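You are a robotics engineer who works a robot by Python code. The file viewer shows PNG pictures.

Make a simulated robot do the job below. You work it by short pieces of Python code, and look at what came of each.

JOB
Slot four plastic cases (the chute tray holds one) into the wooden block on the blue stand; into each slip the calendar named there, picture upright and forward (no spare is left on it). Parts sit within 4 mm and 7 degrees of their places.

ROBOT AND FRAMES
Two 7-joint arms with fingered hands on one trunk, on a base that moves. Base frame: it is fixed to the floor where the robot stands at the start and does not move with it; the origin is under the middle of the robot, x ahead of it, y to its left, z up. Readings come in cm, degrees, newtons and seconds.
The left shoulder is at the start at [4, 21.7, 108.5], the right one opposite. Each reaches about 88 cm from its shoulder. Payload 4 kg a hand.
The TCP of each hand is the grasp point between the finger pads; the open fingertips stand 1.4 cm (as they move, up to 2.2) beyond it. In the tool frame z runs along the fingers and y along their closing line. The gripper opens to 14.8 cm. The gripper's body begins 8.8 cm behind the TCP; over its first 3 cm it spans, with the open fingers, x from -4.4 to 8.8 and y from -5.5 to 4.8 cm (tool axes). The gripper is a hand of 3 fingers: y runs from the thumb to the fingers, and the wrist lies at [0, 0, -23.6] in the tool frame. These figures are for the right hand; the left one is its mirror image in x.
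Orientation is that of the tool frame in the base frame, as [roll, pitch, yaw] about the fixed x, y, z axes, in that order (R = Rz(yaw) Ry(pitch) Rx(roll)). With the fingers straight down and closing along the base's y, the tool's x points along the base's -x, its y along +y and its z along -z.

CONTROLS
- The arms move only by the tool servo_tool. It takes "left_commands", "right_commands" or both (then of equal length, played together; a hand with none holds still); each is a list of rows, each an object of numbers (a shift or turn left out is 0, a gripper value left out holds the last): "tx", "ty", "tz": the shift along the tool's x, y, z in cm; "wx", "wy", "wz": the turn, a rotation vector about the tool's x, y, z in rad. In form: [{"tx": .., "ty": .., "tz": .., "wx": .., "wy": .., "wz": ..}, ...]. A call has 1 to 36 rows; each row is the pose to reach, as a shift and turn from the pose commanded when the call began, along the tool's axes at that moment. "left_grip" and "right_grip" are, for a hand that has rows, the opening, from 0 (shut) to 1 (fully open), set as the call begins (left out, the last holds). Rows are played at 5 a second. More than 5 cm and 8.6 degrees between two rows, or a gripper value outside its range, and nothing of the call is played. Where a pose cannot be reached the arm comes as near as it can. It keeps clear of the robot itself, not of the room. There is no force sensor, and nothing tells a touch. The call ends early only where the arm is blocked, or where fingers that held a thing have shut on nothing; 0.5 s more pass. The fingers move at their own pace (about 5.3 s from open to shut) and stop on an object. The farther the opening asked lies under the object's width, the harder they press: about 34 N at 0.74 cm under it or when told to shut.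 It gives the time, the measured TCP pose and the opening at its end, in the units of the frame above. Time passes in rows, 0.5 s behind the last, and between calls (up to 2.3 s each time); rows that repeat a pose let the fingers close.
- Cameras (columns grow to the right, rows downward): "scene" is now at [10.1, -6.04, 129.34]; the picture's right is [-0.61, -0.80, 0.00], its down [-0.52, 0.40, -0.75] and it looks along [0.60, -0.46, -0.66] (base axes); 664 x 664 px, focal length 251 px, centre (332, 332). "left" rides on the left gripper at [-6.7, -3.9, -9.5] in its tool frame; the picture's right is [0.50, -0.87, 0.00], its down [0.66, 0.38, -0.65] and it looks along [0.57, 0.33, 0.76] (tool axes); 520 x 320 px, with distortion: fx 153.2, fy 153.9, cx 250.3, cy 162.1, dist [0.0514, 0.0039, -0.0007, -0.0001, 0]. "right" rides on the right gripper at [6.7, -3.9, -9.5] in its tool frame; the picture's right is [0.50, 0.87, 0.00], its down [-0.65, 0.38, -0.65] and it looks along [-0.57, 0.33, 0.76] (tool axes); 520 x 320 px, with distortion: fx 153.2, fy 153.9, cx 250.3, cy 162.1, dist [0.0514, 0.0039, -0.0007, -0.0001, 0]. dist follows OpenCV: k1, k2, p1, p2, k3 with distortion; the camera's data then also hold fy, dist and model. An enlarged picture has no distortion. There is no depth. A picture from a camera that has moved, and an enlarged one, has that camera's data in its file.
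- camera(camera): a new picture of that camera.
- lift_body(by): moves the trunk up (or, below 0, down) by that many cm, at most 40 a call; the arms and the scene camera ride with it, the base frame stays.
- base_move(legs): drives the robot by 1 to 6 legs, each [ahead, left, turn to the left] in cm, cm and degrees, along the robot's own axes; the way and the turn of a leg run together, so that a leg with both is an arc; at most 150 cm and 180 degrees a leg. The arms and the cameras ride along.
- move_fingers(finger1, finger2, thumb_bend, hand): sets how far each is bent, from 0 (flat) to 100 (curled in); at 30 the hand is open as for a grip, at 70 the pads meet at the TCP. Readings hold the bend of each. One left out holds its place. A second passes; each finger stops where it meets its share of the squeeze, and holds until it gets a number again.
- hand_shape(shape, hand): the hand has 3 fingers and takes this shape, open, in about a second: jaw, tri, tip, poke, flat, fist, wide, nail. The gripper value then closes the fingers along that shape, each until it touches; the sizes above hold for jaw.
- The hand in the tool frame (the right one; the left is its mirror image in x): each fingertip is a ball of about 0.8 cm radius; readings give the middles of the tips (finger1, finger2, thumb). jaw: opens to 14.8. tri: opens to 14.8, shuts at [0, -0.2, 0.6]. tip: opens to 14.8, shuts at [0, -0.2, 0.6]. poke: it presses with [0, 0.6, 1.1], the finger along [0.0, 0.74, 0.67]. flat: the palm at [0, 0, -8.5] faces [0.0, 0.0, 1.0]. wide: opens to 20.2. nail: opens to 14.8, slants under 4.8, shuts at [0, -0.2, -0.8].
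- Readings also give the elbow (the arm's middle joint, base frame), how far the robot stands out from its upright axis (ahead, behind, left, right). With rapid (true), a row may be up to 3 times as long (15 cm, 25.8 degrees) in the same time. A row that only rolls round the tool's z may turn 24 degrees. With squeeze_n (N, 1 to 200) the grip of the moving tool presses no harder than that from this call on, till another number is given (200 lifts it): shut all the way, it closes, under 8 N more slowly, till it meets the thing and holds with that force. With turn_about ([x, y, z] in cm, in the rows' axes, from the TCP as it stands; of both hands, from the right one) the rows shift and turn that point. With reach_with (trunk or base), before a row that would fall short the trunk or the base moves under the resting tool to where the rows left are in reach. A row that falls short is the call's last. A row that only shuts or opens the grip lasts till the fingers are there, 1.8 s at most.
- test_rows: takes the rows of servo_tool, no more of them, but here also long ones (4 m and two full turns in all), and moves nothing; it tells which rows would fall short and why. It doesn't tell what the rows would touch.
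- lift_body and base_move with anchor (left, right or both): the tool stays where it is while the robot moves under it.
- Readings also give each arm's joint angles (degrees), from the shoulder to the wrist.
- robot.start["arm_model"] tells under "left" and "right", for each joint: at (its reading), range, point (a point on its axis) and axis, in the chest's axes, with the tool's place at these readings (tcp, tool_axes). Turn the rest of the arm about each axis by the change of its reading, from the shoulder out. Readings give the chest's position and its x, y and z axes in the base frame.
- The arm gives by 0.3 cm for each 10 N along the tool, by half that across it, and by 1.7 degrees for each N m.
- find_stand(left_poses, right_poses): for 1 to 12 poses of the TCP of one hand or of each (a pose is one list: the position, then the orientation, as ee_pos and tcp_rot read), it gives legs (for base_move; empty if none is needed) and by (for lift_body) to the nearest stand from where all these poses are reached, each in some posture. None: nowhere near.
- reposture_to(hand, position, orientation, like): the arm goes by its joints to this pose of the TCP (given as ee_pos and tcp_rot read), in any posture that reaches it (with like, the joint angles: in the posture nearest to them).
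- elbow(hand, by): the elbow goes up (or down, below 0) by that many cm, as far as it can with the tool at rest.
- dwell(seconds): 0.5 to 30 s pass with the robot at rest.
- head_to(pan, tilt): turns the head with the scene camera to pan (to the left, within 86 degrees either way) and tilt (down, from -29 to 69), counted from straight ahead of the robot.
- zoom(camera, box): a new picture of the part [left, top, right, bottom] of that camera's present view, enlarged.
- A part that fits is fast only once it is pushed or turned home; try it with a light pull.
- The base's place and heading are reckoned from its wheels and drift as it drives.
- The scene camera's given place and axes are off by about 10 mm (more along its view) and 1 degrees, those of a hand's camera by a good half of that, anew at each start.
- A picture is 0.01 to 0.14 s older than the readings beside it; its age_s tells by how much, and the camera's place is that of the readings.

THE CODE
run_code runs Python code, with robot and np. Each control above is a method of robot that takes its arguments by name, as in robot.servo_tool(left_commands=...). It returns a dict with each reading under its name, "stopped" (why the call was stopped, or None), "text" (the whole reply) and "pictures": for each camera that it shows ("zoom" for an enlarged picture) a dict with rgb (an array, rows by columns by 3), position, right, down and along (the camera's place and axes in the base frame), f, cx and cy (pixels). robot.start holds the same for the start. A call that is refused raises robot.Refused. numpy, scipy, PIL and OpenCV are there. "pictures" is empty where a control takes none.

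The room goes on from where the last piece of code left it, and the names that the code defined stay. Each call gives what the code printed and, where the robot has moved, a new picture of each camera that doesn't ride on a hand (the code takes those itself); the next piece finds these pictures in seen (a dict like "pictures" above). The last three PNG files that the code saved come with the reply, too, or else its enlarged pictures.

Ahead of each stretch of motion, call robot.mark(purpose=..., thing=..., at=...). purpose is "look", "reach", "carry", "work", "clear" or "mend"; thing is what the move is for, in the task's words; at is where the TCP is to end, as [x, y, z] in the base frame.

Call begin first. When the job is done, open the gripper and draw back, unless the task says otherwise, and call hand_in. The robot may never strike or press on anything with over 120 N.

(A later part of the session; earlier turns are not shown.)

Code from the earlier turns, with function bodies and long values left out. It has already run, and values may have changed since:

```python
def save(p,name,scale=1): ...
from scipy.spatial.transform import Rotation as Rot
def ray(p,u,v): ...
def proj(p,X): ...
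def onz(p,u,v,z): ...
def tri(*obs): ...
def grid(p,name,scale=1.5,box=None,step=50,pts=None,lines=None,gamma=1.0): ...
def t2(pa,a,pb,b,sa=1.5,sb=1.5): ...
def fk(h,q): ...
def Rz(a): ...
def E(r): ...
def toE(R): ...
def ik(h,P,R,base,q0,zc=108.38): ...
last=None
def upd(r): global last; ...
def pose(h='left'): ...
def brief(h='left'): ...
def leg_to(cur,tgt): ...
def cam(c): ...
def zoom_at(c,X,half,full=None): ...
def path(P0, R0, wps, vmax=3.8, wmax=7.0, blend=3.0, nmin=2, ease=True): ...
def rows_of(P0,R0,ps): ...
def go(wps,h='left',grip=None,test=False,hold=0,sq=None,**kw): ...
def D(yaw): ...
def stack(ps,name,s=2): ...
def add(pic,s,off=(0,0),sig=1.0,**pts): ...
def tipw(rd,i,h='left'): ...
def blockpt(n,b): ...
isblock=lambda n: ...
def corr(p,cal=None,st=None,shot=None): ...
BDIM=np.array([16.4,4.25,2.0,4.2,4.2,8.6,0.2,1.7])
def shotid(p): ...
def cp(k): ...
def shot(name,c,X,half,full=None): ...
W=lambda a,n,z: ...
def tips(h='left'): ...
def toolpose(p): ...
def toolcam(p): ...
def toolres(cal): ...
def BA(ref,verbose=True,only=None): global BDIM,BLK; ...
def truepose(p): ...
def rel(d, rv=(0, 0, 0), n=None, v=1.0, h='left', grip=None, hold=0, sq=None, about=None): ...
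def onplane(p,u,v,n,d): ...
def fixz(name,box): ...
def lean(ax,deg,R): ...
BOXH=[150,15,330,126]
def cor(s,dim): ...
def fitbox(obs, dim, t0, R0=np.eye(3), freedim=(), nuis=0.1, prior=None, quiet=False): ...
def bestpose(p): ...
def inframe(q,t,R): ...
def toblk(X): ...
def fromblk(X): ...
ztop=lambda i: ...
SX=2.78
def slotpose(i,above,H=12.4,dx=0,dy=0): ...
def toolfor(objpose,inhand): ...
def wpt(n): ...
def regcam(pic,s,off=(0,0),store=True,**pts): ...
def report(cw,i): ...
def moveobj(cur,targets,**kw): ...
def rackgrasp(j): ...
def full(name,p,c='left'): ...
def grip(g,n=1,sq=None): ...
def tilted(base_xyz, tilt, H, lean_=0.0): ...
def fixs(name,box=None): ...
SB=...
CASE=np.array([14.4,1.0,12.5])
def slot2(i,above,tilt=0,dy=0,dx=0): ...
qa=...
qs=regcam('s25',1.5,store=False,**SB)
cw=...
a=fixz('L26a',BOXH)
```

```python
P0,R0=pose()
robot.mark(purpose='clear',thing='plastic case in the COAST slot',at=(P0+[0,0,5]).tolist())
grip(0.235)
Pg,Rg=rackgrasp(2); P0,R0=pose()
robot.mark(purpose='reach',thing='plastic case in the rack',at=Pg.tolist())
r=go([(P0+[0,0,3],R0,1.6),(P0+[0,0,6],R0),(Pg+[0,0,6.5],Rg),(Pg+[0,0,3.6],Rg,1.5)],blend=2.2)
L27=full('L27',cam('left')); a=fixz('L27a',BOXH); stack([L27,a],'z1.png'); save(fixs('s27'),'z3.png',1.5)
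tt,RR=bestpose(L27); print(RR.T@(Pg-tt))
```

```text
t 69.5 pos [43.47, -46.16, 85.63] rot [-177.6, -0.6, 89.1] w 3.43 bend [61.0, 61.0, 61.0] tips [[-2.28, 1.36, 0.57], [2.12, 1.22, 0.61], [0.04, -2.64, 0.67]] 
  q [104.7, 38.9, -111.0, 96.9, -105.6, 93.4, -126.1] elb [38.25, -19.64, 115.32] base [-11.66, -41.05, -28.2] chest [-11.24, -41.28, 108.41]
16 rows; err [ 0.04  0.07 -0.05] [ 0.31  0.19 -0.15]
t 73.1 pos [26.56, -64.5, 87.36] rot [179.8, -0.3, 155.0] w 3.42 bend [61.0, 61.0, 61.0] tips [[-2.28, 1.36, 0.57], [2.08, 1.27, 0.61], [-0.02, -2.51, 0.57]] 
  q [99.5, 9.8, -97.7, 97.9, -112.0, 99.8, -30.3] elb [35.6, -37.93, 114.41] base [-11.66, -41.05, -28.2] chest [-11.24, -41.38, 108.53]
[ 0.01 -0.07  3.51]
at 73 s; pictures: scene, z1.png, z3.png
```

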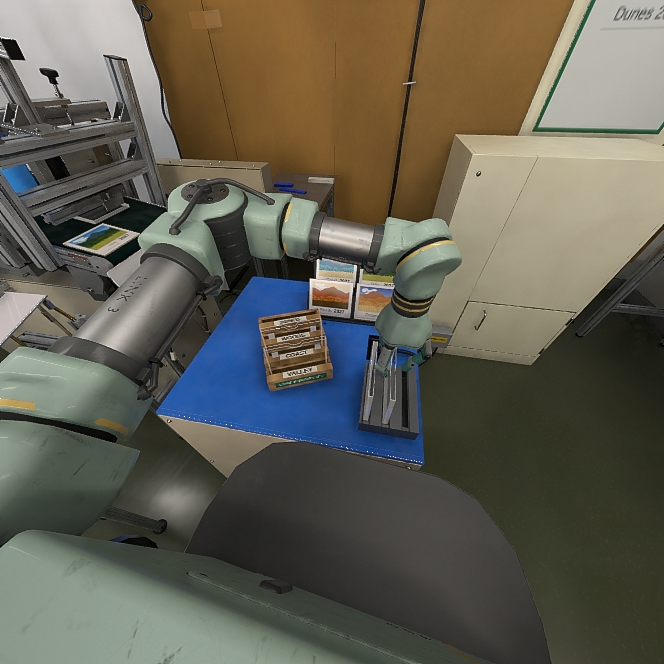

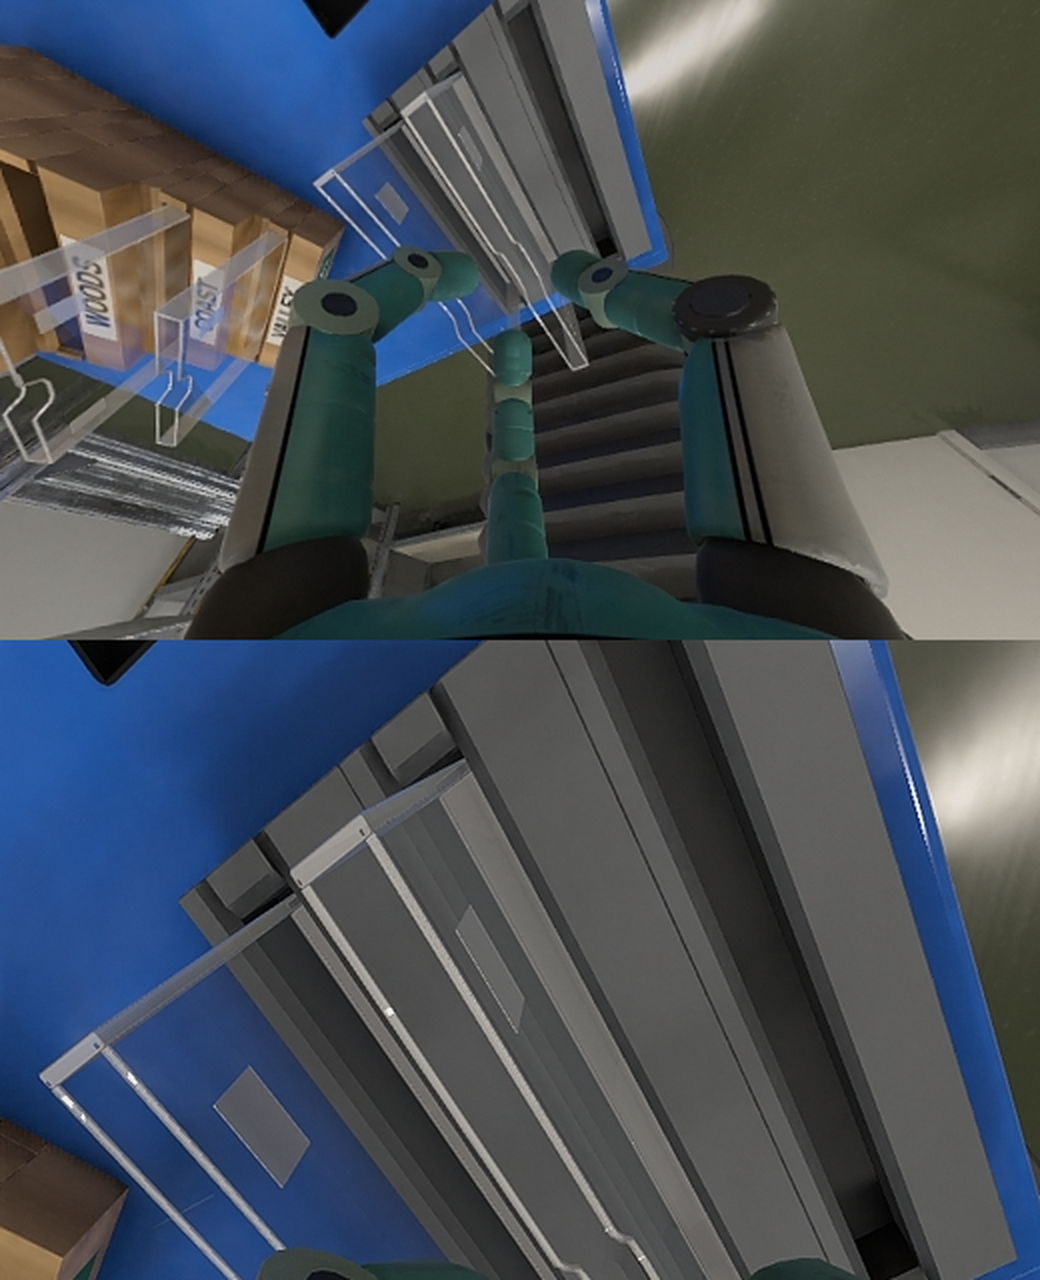

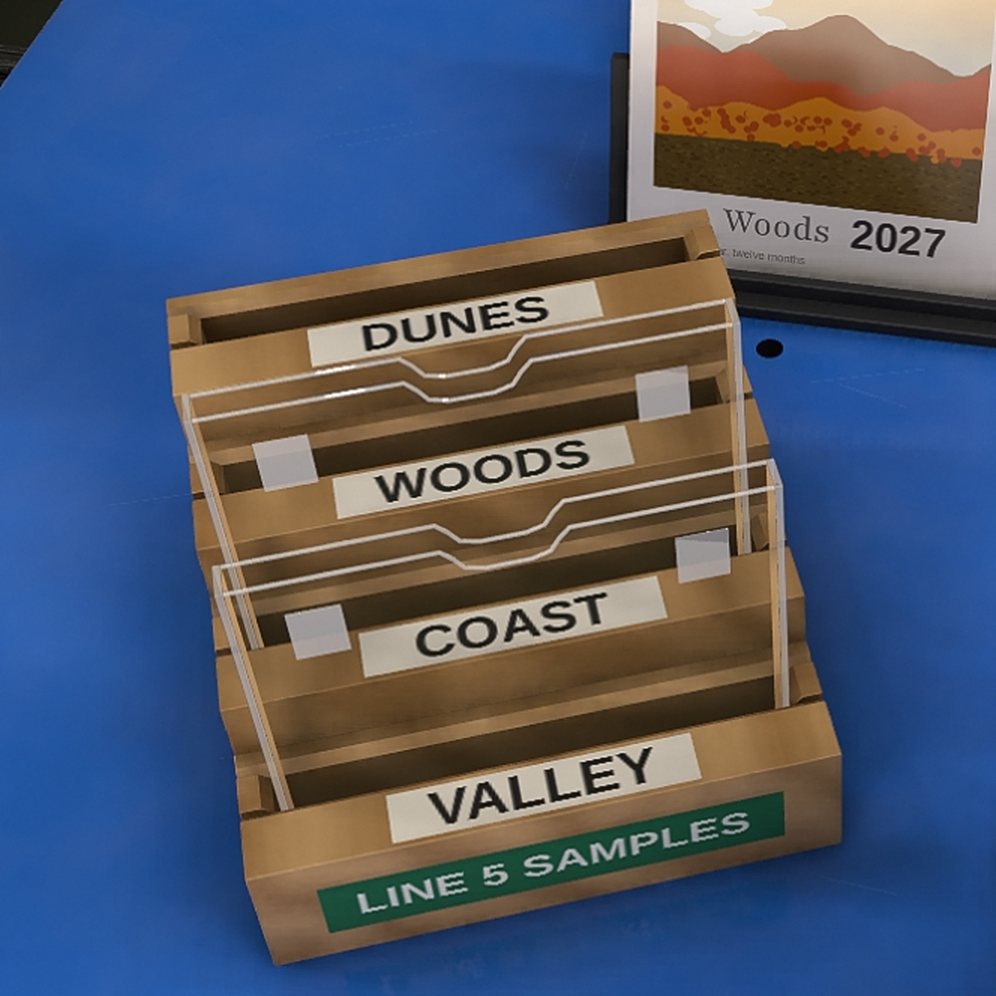

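```python
P0,R0=pose()
r=go([(P0+R0@[0,-0.05,3.5],Rg,1.0)])
grip(0.0)
assert last['left_grip_width']>0.6
P0,R0=pose()
IH=(np.array([0,-0.3,-1.5+6.27]),Rot.from_euler('x',-1.5,degrees=True).as_matrix())
Pt,Rt=toolfor(slot2(2,0.95,3,0.1),IH); print(Pt,toE(Rt))
robot.mark(purpose='carry',thing='plastic case to the WOODS slot',at=Pt.tolist())
wps=[(P0+[0,0,4],R0,1.6),(P0+[0,0,17.5],R0),(np.r_[Pt[:2],P0[2]+17.5],Rt),(Pt+[0,0,2],Rt),(Pt,Rt,1.2)]
r=go(wps,blend=2.5)
a=fixz('L28a',BOXH); save(a,'z1.png',2)
SBOX=[240,275,350,385]; save(fixs('s28'),'z3.png',1.5)
```

```text
4 rows; err [ 0.1  -0.13  0.07] [-0.13 -0.05 -0.25]
t 74.3 pos [26.63, -64.66, 83.93] rot [-179.9, 0.1, 154.9] w 3.42 bend [61.0, 61.0, 61.0] tips [[-2.28, 1.36, 0.57], [2.08, 1.27, 0.61], [-0.02, -2.51, 0.57]] 
  q [95.9, 9.7, -99.5, 98.3, -115.0, 96.6, -28.1] elb [35.85, -38.3, 111.61] base [-11.66, -41.05, -28.2] chest [-11.24, -41.38, 108.53]
t 76.4 pos [26.59, -64.71, 83.84] rot [-179.8, 0.1, 154.9] w 1.14 bend [71.0, 70.0, 65.0] tips [[-0.5, 0.6, 0.52], [0.68, 0.58, 0.3], [0.03, -1.54, 0.57]] 
  q [95.9, 9.7, -99.4, 98.4, -115.0, 96.6, -28.1] elb [35.85, -38.3, 111.61] base [-11.67, -41.05, -28.2] chest [-11.24, -41.38, 108.53]
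[ 47.58 -46.69  92.37] [-178.5    -3.     90.08]
21 rows; err [-0.17 -0.03  0.04] [ 0.1  -0.1   0.61]
t 81.1 pos [47.41, -46.72, 92.41] rot [-178.6, -3.1, 90.7] w 1.13 bend [71.0, 70.0, 66.0] tips [[-0.43, 0.53, 0.5], [0.65, 0.5, 0.33], [-0.01, -1.62, 0.58]] 
  q [111.1, 34.7, -111.7, 84.7, -104.0, 103.8, -137.9] elb [37.33, -21.59, 118.8] base [-11.66, -41.05, -28.2] chest [-11.17, -41.3, 108.59]
at 81 s; pictures: scene, z1.png, z3.png
```

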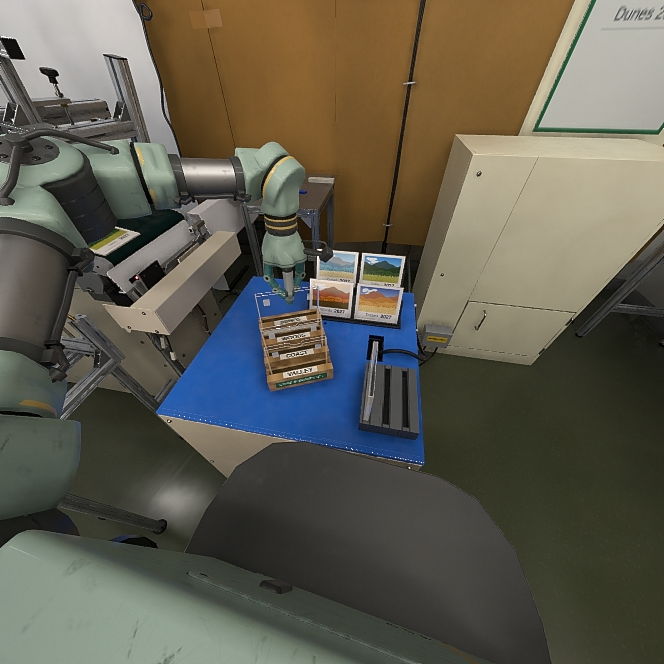

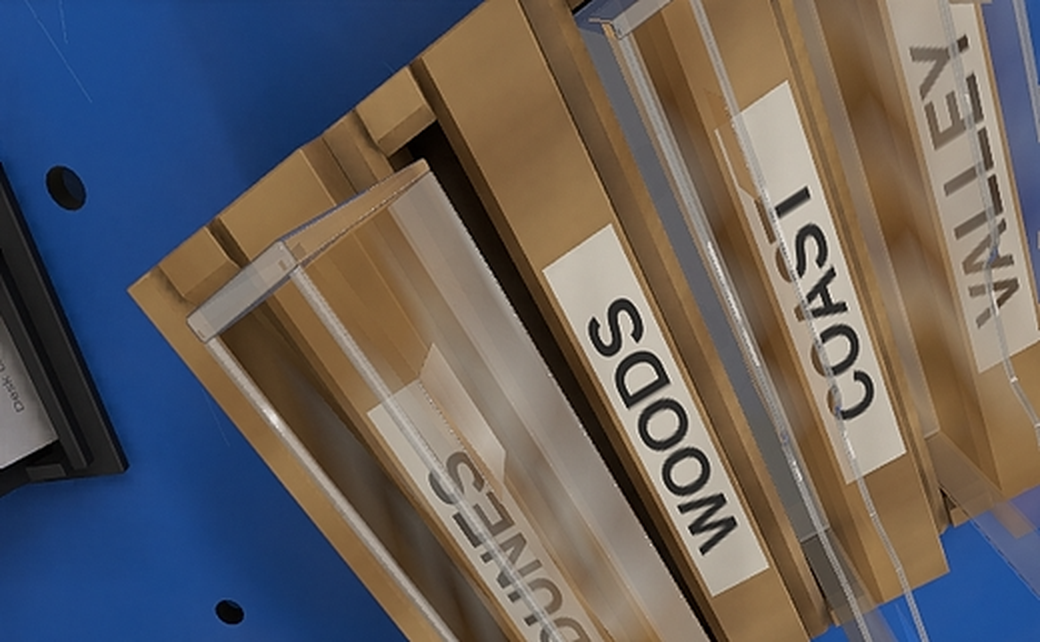

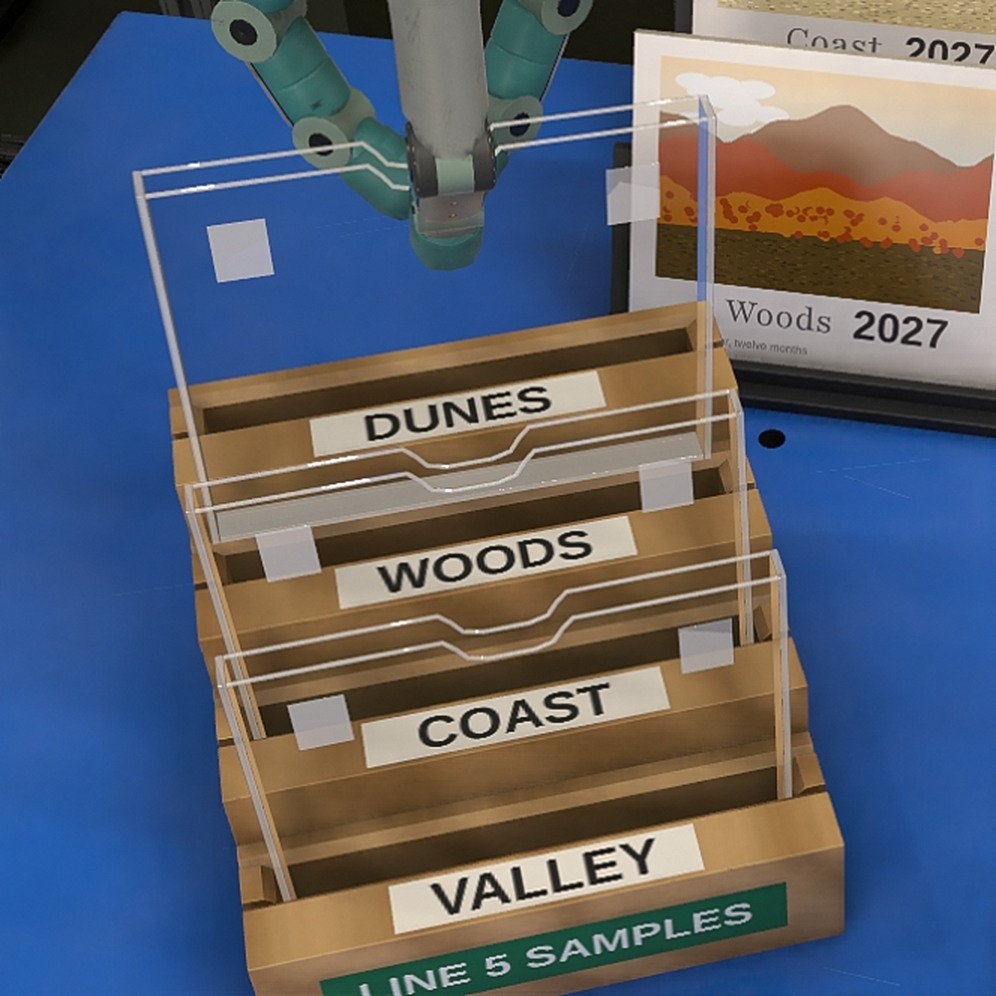

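```python
qa=regcam('L28a',2,(0,0),l2FR=(787,79),l2FL=(907,451),l3FR=(611,222),l3BR=(542,271),l3FL=(770,567),l3BL=(713,598),t4BR=(127,291),t2FL=(948,570),l4BR=(367,413))
SB=dict(botFR=(844,933),t1FL=(250,971),t1FR=(844,844),l1FL=(396,935),l1BL=(389,887),l1FR=(705,869),l1BR=(694,823),l2FL=(368,768),l2BL=(362,725),l2FR=(671,708),l2BR=(660,666),l3FL=(341,609),l3BL=(336,569),l3FR=(638,553),l3BR=(628,515),l4FL=(316,457),l4BL=(311,420),l4FR=(607,405),l4BR=(597,369),t4BL=(169,389))
qs=regcam('s28',1.5,**SB)
HO={'-+-':(186,317),'---':(281,240),'--+':(423,157),'0-+':(708,639),'0--':(556,639)}
cw=fitbox([(qa,2,(0,0),False,HO),
 (qs,1.5,(0,0),False,{'++-':(132,173),'+--':(135,200),'+-+':(211,543),'-+-':(707,93),'---':(717,117),'--+':(712,458)})],CASE,*slot2(2,1.0,3))
report(cw,2)
assert np.linalg.norm(cw[0]-slot2(2,1.0,3)[0])<0.8
robot.mark(purpose='work',thing='plastic case into the WOODS slot',at=[47.6,-46.2,87.6])
r=moveobj(cw,[slot2(2,0.7,3,0.12,0.04)+(0.35,),slot2(2,-0.2,3,0.12,0.04)+(0.25,)],blend=0.15)
a=fixz('L29a',BOXH); save(a,'z1.png',2); save(fixs('s29'),'z3.png',1.5)
```

```text
L28a shift [-0.03 -0.04 -0.01  0.03  0.08 -0.06] rms 0.51
s28 shift [ 0.07 -0.08 -0.04 -0.02  0.03  0.01] rms 0.36
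t [ 47.04 -46.32  87.82] rv [-0.16 -2.16  1.96] dim [14.4  1.  12.5] sd [0.02 0.01 0.02 0.07 0.09 0.11] nuis [] rms 1.31 [((0, '-+-'), 2.5), ((0, '0--'), 2.5), ((1, '+--'), 1.5), ((1, '+--'), -1.9), ((1, '+-+'), 1.8), ((1, '-+-'), 1.9), ((1, '---'), 1.6)]
+0+ [-0.15  7.39  1.51]
-0+ [ 0.37 -6.99  0.81]
+0- [-0.6   6.76 13.99]
-0- [-0.08 -7.61 13.29]
8 rows; err [0.1  0.23 0.09] [-0.05 -0.16 -0.23]
t 83.2 pos [47.82, -46.61, 91.12] rot [-176.6, -3.2, 88.4] w 1.13 bend [71.0, 70.0, 66.0] tips [[-0.43, 0.53, 0.5], [0.65, 0.5, 0.33], [-0.01, -1.62, 0.58]] 
  q [109.2, 34.2, -112.0, 82.3, -103.0, 103.4, -141.7] elb [37.58, -22.41, 117.88] base [-11.66, -41.05, -28.2] chest [-11.17, -41.3, 108.59]
at 83 s; pictures: scene, z1.png, z3.png
```

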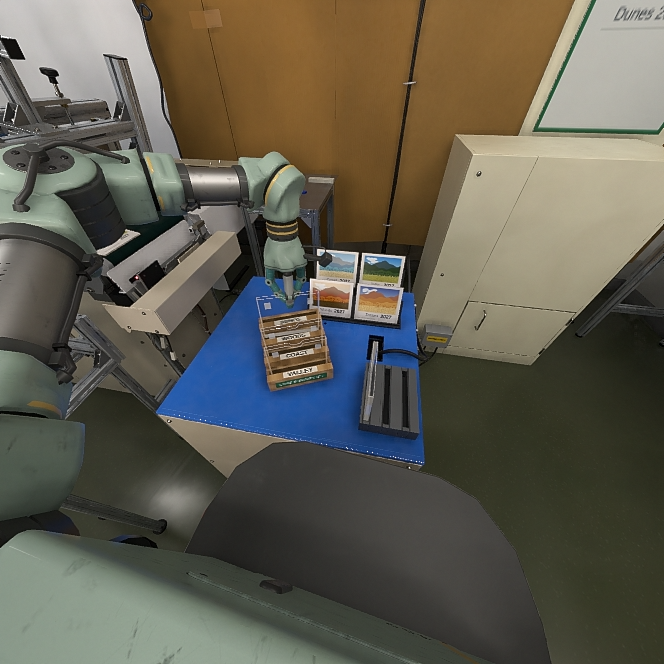

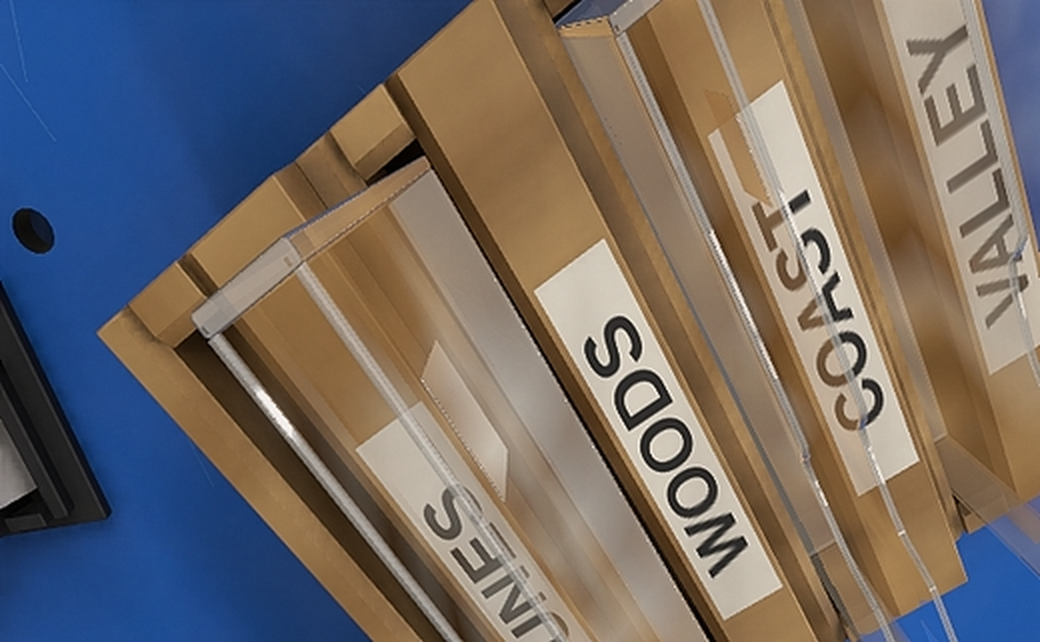

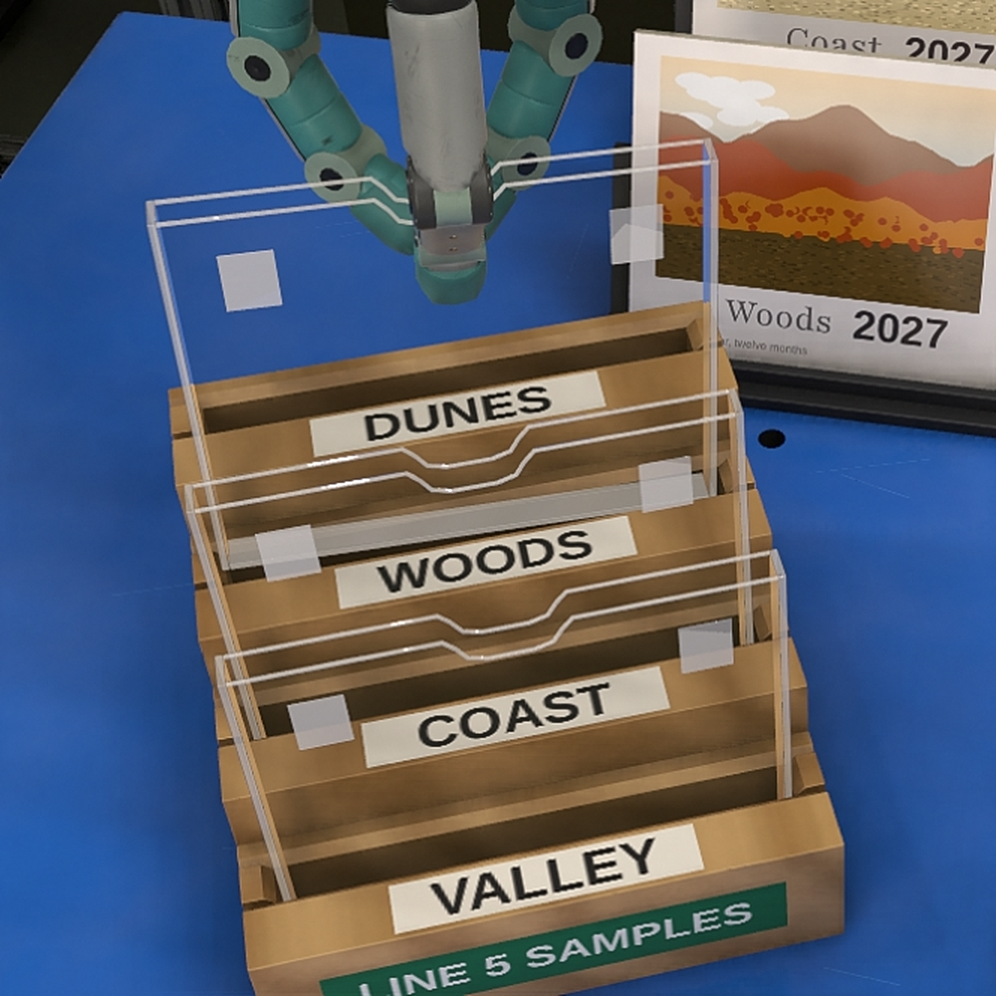

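```python
qa=regcam('L29a',2,(0,0),l2FR=(782,79),l2FL=(920,460),l3FR=(605,238),l3BR=(533,292),l3FL=(783,587),l3BL=(725,621),t4BR=(96,330),t2FL=(968,580),l4BR=(355,448))
qs=regcam('s29',1.5,store=False,**SB)
HO={'-+-':(190,314),'---':(286,237),'--+':(424,156),'0-+':(708,639),'0--':(558,639)}
cw=fitbox([(qa,2,(0,0),False,HO),
 (qs,1.5,(0,0),False,{'++-':(145,202),'+--':(148,229),'+-+':(223,571),'-+-':(711,137),'---':(720,160),'--0':(717,490)})],CASE,*slot2(2,-0.2,3))
report(cw,2)
```

```text
L29a shift [ 0.09  0.08  0.1  -0.01  0.04  0.03] rms 0.53
s29 shift [ 0.07 -0.08 -0.04 -0.02  0.03  0.01] rms 0.36
t [ 47.2  -46.34  86.39] rv [-0.29 -0.14 -0.41] dim [14.4  1.  12.5] sd [0.02 0.01 0.02 0.07 0.1  0.12] nuis [] rms 0.94 [((0, '-+-'), 1.7), ((0, '0--'), 2.5), ((1, '+--'), -1.7)]
+0+ [0.11 7.36 0.07]
-0+ [ 0.01 -7.02 -0.61]
+0- [ 0.08  6.77 12.55]
-0- [-0.02 -7.61 11.87]
at 83 s; pictures: none, as the robot has not moved
```

```python
r=moveobj(cw,[slot2(2,-0.3,2.8,-0.08,-0.02)+(0.15,),slot2(2,-1.1,2.5,-0.08,-0.02)+(0.25,),slot2(2,-2.4,0)+(0.45,),slot2(2,-3.85,0)+(0.45,)],blend=0.1)
a=fixz('L30a',BOXH); save(a,'z1.png',2); save(fixs('s30'),'z3.png',1.5)
```

```text
12 rows; err [-0.01 -0.01  0.14] [-0.07  0.52 -0.1 ]
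t 85.8 pos [47.78, -46.27, 87.7] rot [-176.0, -0.4, 88.7] w 1.13 bend [71.0, 70.0, 66.0] tips [[-0.43, 0.53, 0.5], [0.68, 0.52, 0.29], [-0.01, -1.62, 0.58]] 
  q [105.0, 36.8, -110.6, 84.4, -103.3, 98.2, -139.2] elb [38.31, -20.8, 115.68] base [-11.66, -41.05, -28.2] chest [-11.19, -41.28, 108.59]
at 86 s; pictures: scene, z1.png, z3.png
```

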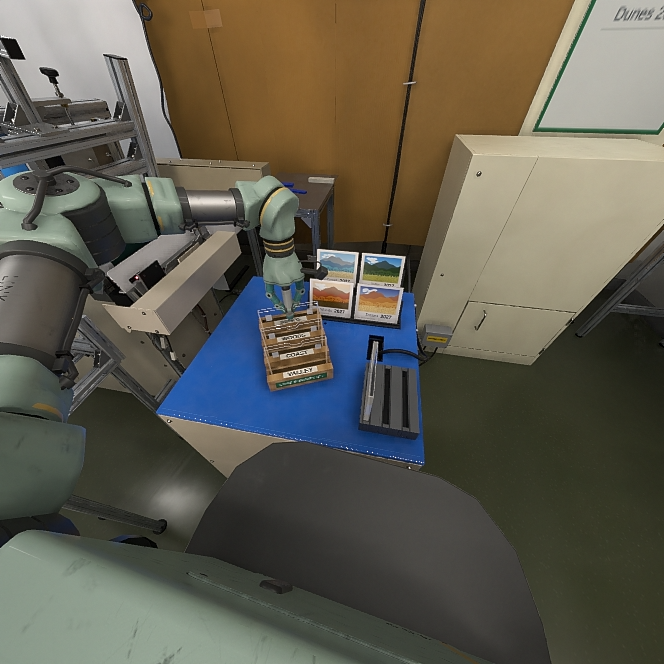

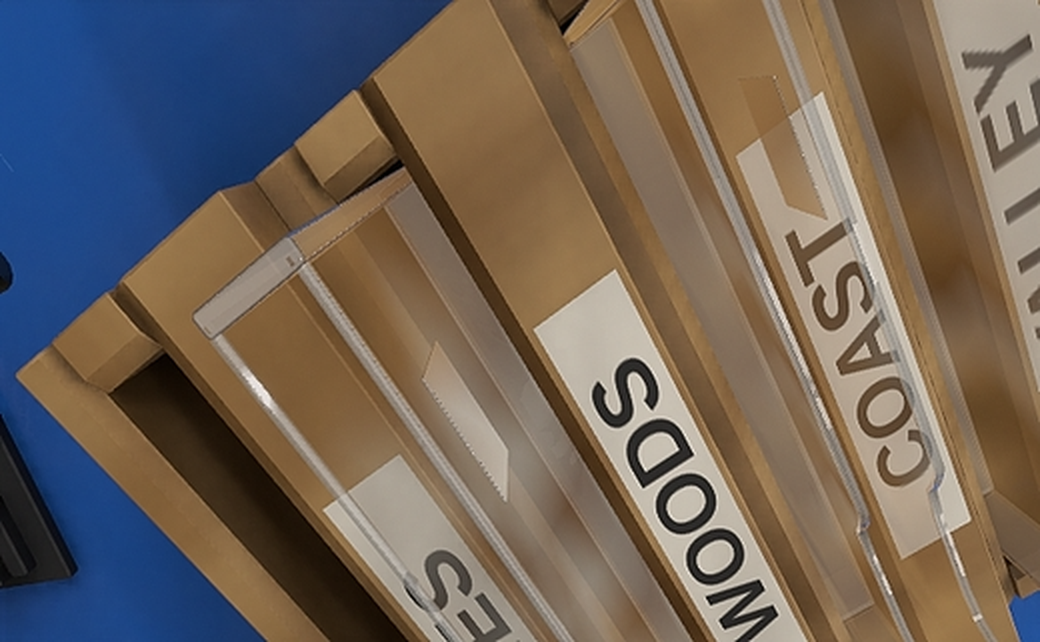

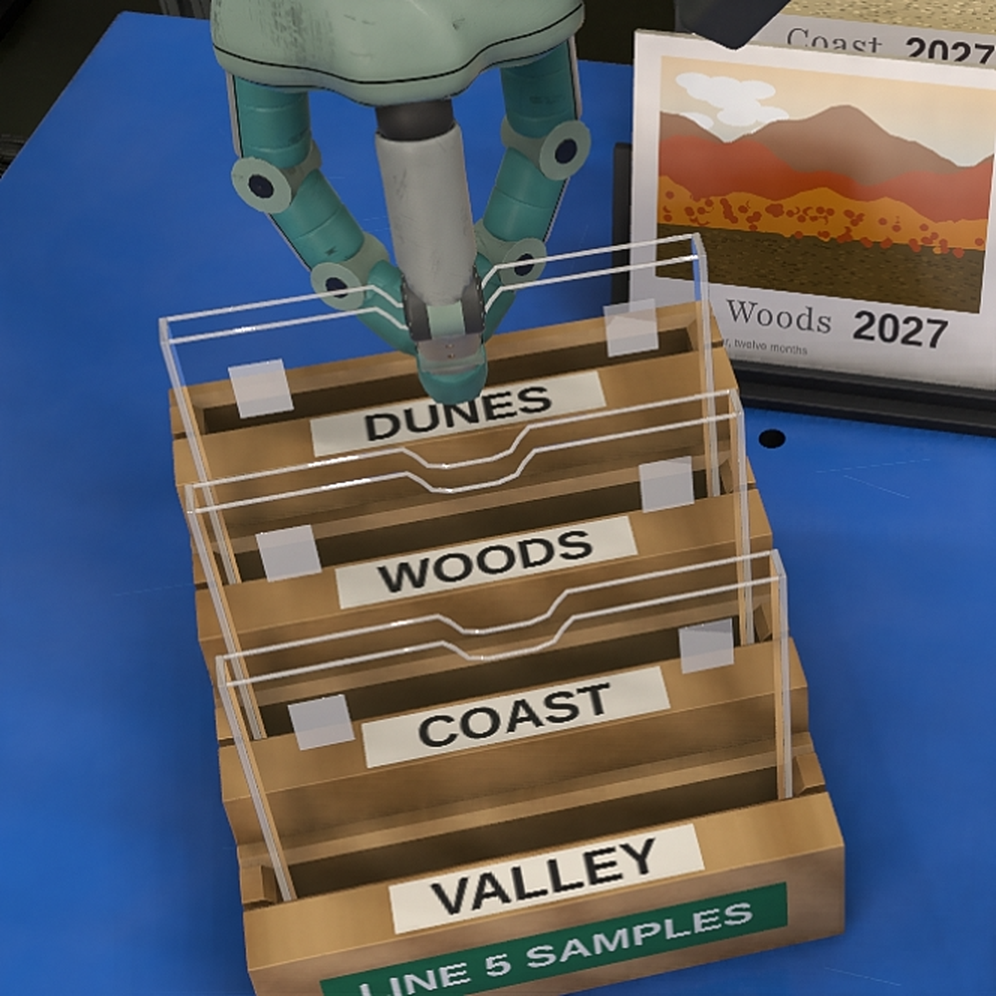

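```python
P0,R0=pose()
robot.mark(purpose='clear',thing='plastic case in the WOODS slot',at=(P0+[0,0,5]).tolist())
grip(0.235)
Pg,Rg=rackgrasp(1); P0,R0=pose()
robot.mark(purpose='reach',thing='plastic case in the rack',at=Pg.tolist())
r=go([(P0+[0,0,3],R0,1.6),(P0+[0,0,6],R0),(Pg+[0,0,7],Rg),(Pg+[0,0,3.6],Rg,1.5)],blend=2.2)
L31=full('L31',cam('left')); tt,RR=bestpose(L31); d=RR.T@(Pg-tt); print(d)
assert np.abs(d[:2]).max()<0.5
P0,R0=pose()
r=go([(P0+R0@(d+[0,0.05,0]),Rg,1.0)])
grip(0.0)
assert last['left_grip_width']>0.6
P0,R0=pose()
IH=(np.array([0,-0.3,-1.45+6.27]),Rot.from_euler('xz',[-3,-1],degrees=True).as_matrix())
Pt,Rt=toolfor(slot2(3,0.9,3,0.1),IH); print(Pt,toE(Rt))
wps=[(P0+[0,0,4],R0,1.6),(P0+[0,0,19.3],R0),(np.r_[Pt[:2],P0[2]+19.3],Rz(5)@Rt),(Pt+[0,0,2],Rt),(Pt,Rt,1.2)]
go(wps,blend=2.5,test=True)
a=fixz('L31a',BOXH); save(a,'z1.png',2)
```

```text
t 87.1 pos [47.73, -46.32, 87.55] rot [-176.0, -0.4, 88.6] w 3.6 bend [61.0, 62.0, 60.0] tips [[-2.2, 1.28, 0.62], [2.11, 1.19, 0.52], [-0.03, -2.62, 0.65]] 
  q [104.9, 36.8, -110.6, 84.4, -103.3, 98.0, -139.2] elb [37.96, -21.11, 115.48] base [-11.66, -41.06, -28.2] chest [-11.18, -41.3, 108.59]
16 rows; err [-0.08 -0.06 -0.31] [ 0.18 -0.08  0.17]
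t 90.8 pos [28.21, -60.83, 87.08] rot [179.8, 0.0, 155.3] w 3.52 bend [61.0, 61.0, 60.0] tips [[-2.2, 1.28, 0.62], [2.18, 1.23, 0.71], [0.05, -2.59, 0.64]] 
  q [98.7, 16.2, -96.9, 103.8, -114.3, 101.1, -30.8] elb [37.06, -34.02, 113.62] base [-11.66, -41.05, -28.2] chest [-11.34, -41.28, 108.33]
[-0.    0.16  3.3 ]
4 rows; err [0.12 0.11 0.23] [ 0.18 -0.08  0.17]
t 91.9 pos [28.42, -60.52, 84.01] rot [179.8, 0.0, 155.3] w 3.52 bend [61.0, 61.0, 60.0] tips [[-2.2, 1.28, 0.62], [2.18, 1.23, 0.71], [0.05, -2.59, 0.64]] 
  q [95.6, 16.6, -98.7, 104.2, -116.9, 98.5, -29.4] elb [37.38, -34.26, 111.17] base [-11.66, -41.05, -28.2] chest [-11.34, -41.29, 108.33]
t 94.1 pos [28.4, -60.52, 83.97] rot [179.8, 0.0, 155.3] w 0.84 bend [71.0, 70.0, 66.0] tips [[-0.56, 0.6, 0.5], [0.67, 0.57, 0.43], [0.03, -1.42, 0.62]] 
  q [95.5, 16.7, -98.7, 104.3, -116.9, 98.4, -29.3] elb [37.38, -34.26, 111.17] base [-11.67, -41.06, -28.2] chest [-11.34, -41.29, 108.33]
[ 51.92 -46.69  94.35] [-176.95   -2.95   89.08]
21 every row is in reach
left fingertips at the last pose, as now bent (base frame): [[52.5, -47.3, 93.7], [52.6, -46.1, 93.9], [50.4, -46.7, 93.7]]
at 94 s; pictures: scene, z1.png
```

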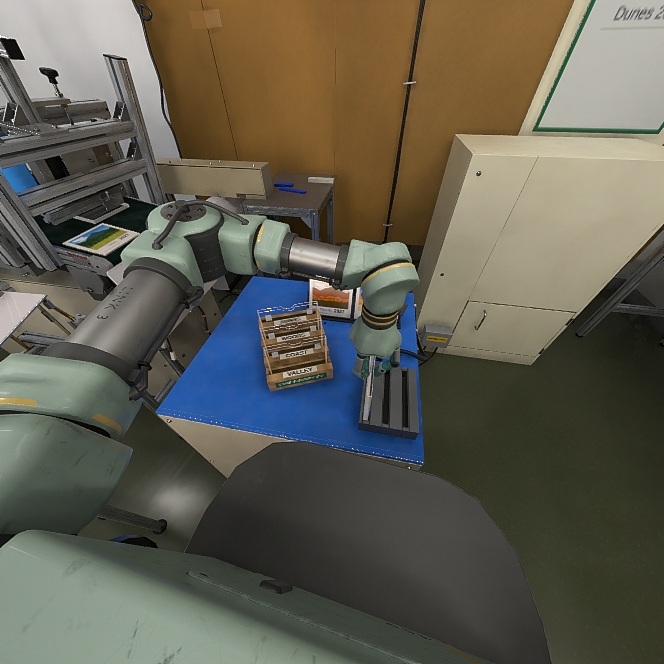

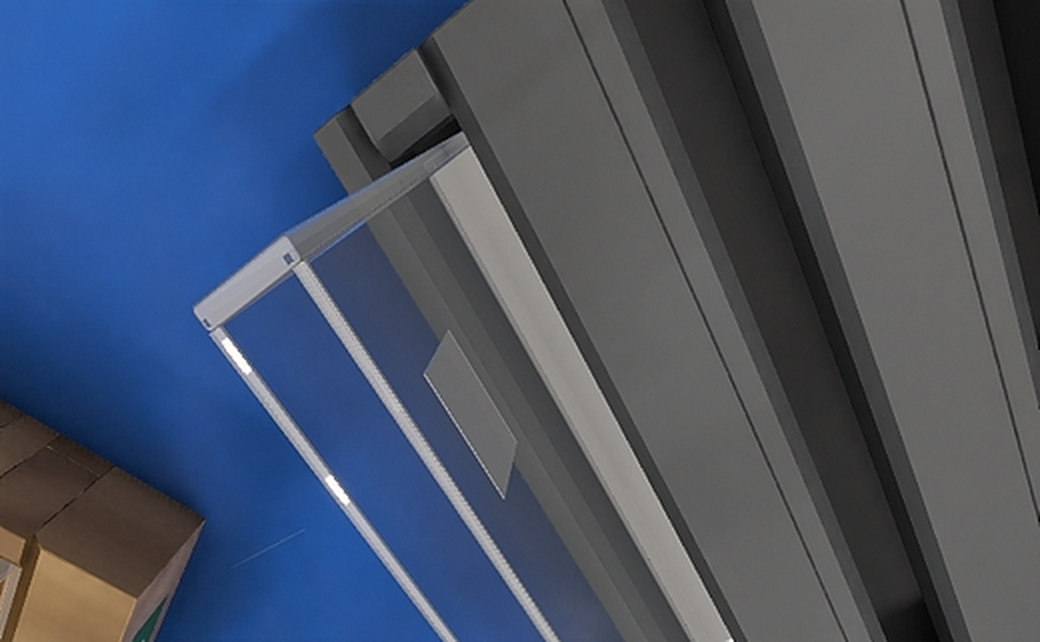

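```python
robot.mark(purpose='carry',thing='plastic case to the DUNES slot',at=Pt.tolist())
r=go(wps,blend=2.5)
a=fixz('L32a',BOXH); save(a,'z1.png',2)
SBOX=[238,262,348,372]; save(fixs('s32'),'z3.png',1.5)
```

```text
21 rows; err [-0.09 -0.2  -0.23] [-0.05  0.05 -0.28]
t 98.8 pos [51.83, -46.89, 94.12] rot [-176.9, -2.9, 88.8] w 0.84 bend [71.0, 71.0, 66.0] tips [[-0.5, 0.52, 0.44], [0.66, 0.5, 0.39], [0.03, -1.64, 0.6]] 
  q [110.6, 30.4, -113.2, 68.4, -102.5, 108.5, -153.8] elb [37.4, -24.66, 119.12] base [-11.66, -41.05, -28.2] chest [-11.22, -41.07, 108.49]
at 99 s; pictures: scene, z1.png, z3.png
```

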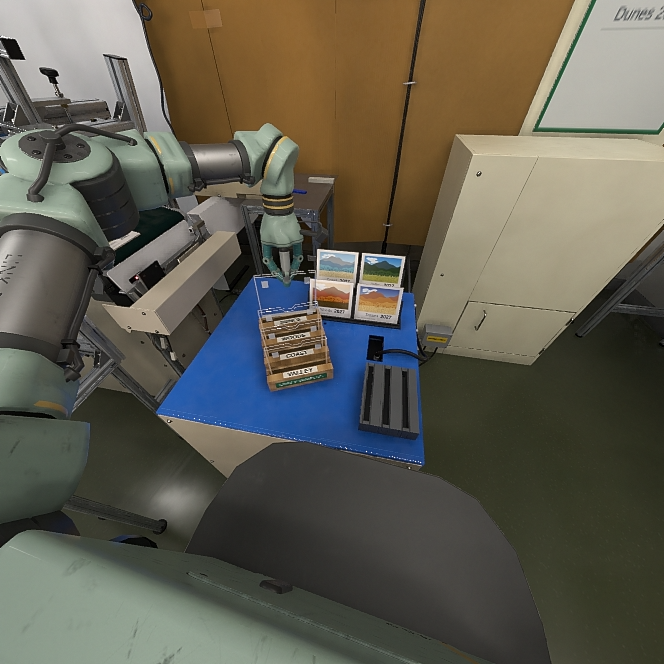

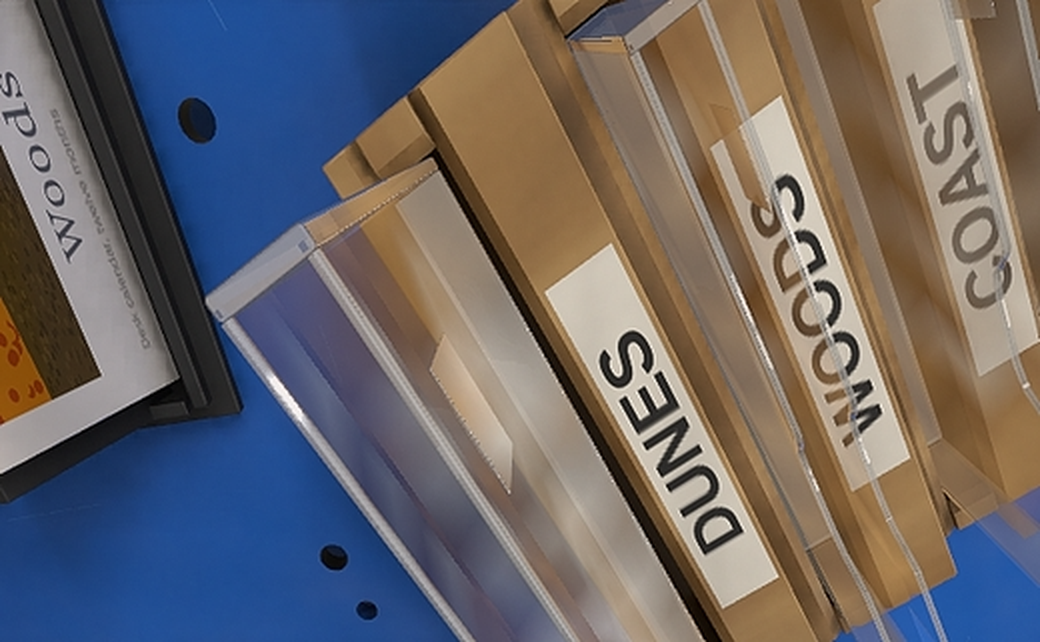

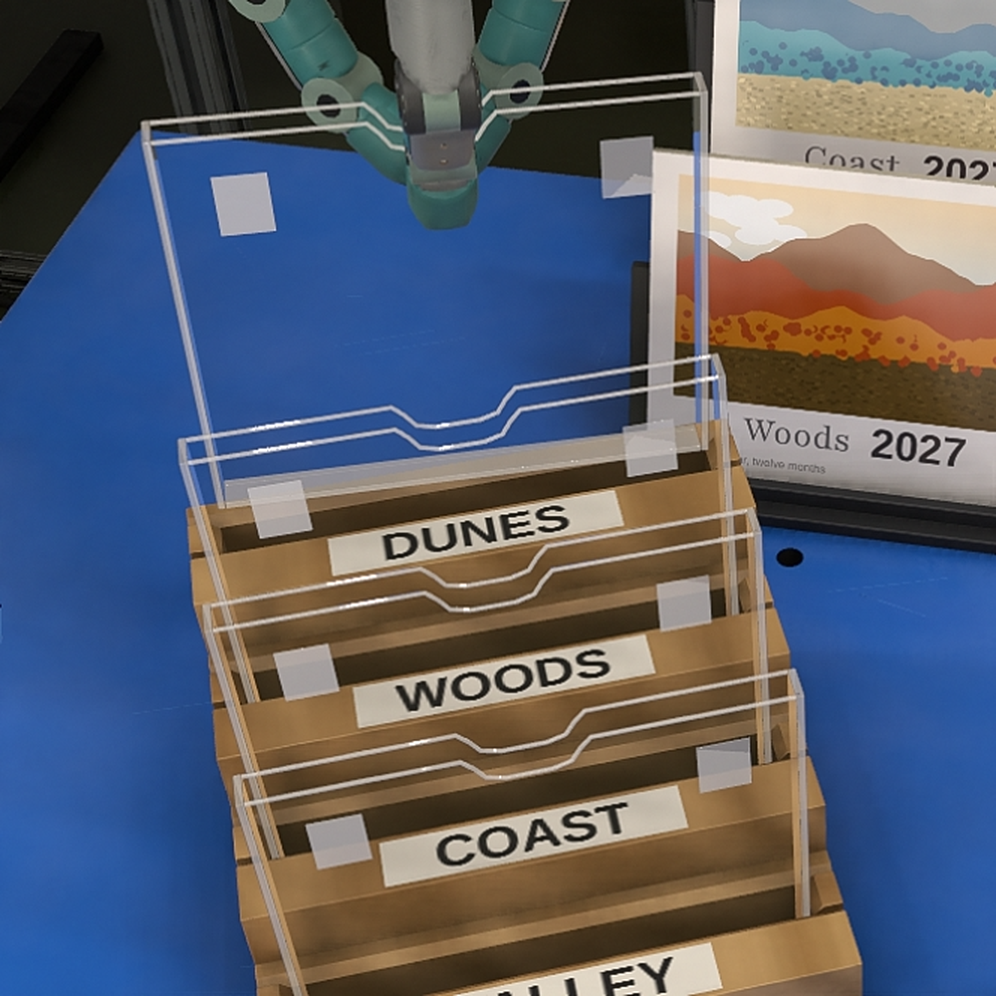

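```python
qa=regcam('L32a',2,(0,0),l3FR=(781,95),l3FL=(911,457),l4FR=(610,242),l4BR=(544,292),l4FL=(779,576),l4BL=(724,609),t4BR=(322,167),t3FL=(957,573),t4FR=(505,12))
SB=dict(t1FR=(862,963),l1BR=(712,941),l2FL=(386,887),l2BL=(380,844),l2FR=(689,827),l2BR=(678,785),l3FL=(359,728),l3BL=(354,688),l3FR=(656,672),l3BR=(646,634),l4FL=(334,576),l4BL=(329,539),l4FR=(625,524),l4BR=(615,488),t4BL=(187,508))
qs=regcam('s32',1.5,**SB)
HO={'-+-':(205,299),'---':(299,223),'--+':(432,155),'0-+':(705,639),'0--':(568,639)}
cw=fitbox([(qa,2,(0,0),False,HO),
 (qs,1.5,(0,0),False,{'++-':(141,122),'+--':(143,147),'+-+':(218,508),'-+-':(700,71),'---':(709,92),'--+':(709,448)})],CASE,*slot2(3,1.0,3))
report(cw,3)
assert np.linalg.norm(cw[0]-slot2(3,1.0,3)[0])<0.8
robot.mark(purpose='work',thing='plastic case into the DUNES slot',at=[51.9,-46.2,89.6])
r=moveobj(cw,[slot2(3,0.6,3,0.08,0.02)+(0.3,),slot2(3,-0.2,3,0.08,0.02)+(0.25,)],blend=0.15)
a=fixz('L33a',BOXH); save(a,'z1.png',2); save(fixs('s33'),'z3.png',1.5)
```

```text
L32a shift [-0.15 -0.03  0.04  0.    0.07 -0.1 ] rms 0.45
s32 shift [ 0.03 -0.07 -0.03 -0.    0.03 -0.02] rms 0.35
t [ 51.43 -46.61  89.44] rv [-0.15 -0.59 -0.95] dim [14.4  1.  12.5] sd [0.02 0.01 0.02 0.07 0.09 0.12] nuis [] rms 1.26 [((0, '-+-'), 1.7), ((0, '0--'), 2.7), ((1, '+--'), -2.2), ((1, '-+-'), 2.3), ((1, '--+'), 1.7)]
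+0+ [0.25 7.1  1.15]
-0+ [ 0.02 -7.28  0.43]
+0- [ 0.11  6.48 13.63]
-0- [-0.12 -7.9  12.91]
6 rows; err [0.32 0.11 0.12] [ 0.06  0.   -0.22]
t 100.3 pos [52.16, -46.63, 93.25] rot [-176.3, -3.1, 89.5] w 0.84 bend [71.0, 71.0, 66.0] tips [[-0.5, 0.52, 0.44], [0.66, 0.5, 0.39], [0.03, -1.64, 0.6]] 
  q [109.6, 30.7, -113.2, 68.3, -102.5, 107.9, -153.2] elb [37.59, -24.61, 118.74] base [-11.66, -41.05, -28.2] chest [-11.23, -41.07, 108.49]
at 100 s; pictures: scene, z1.png, z3.png
```

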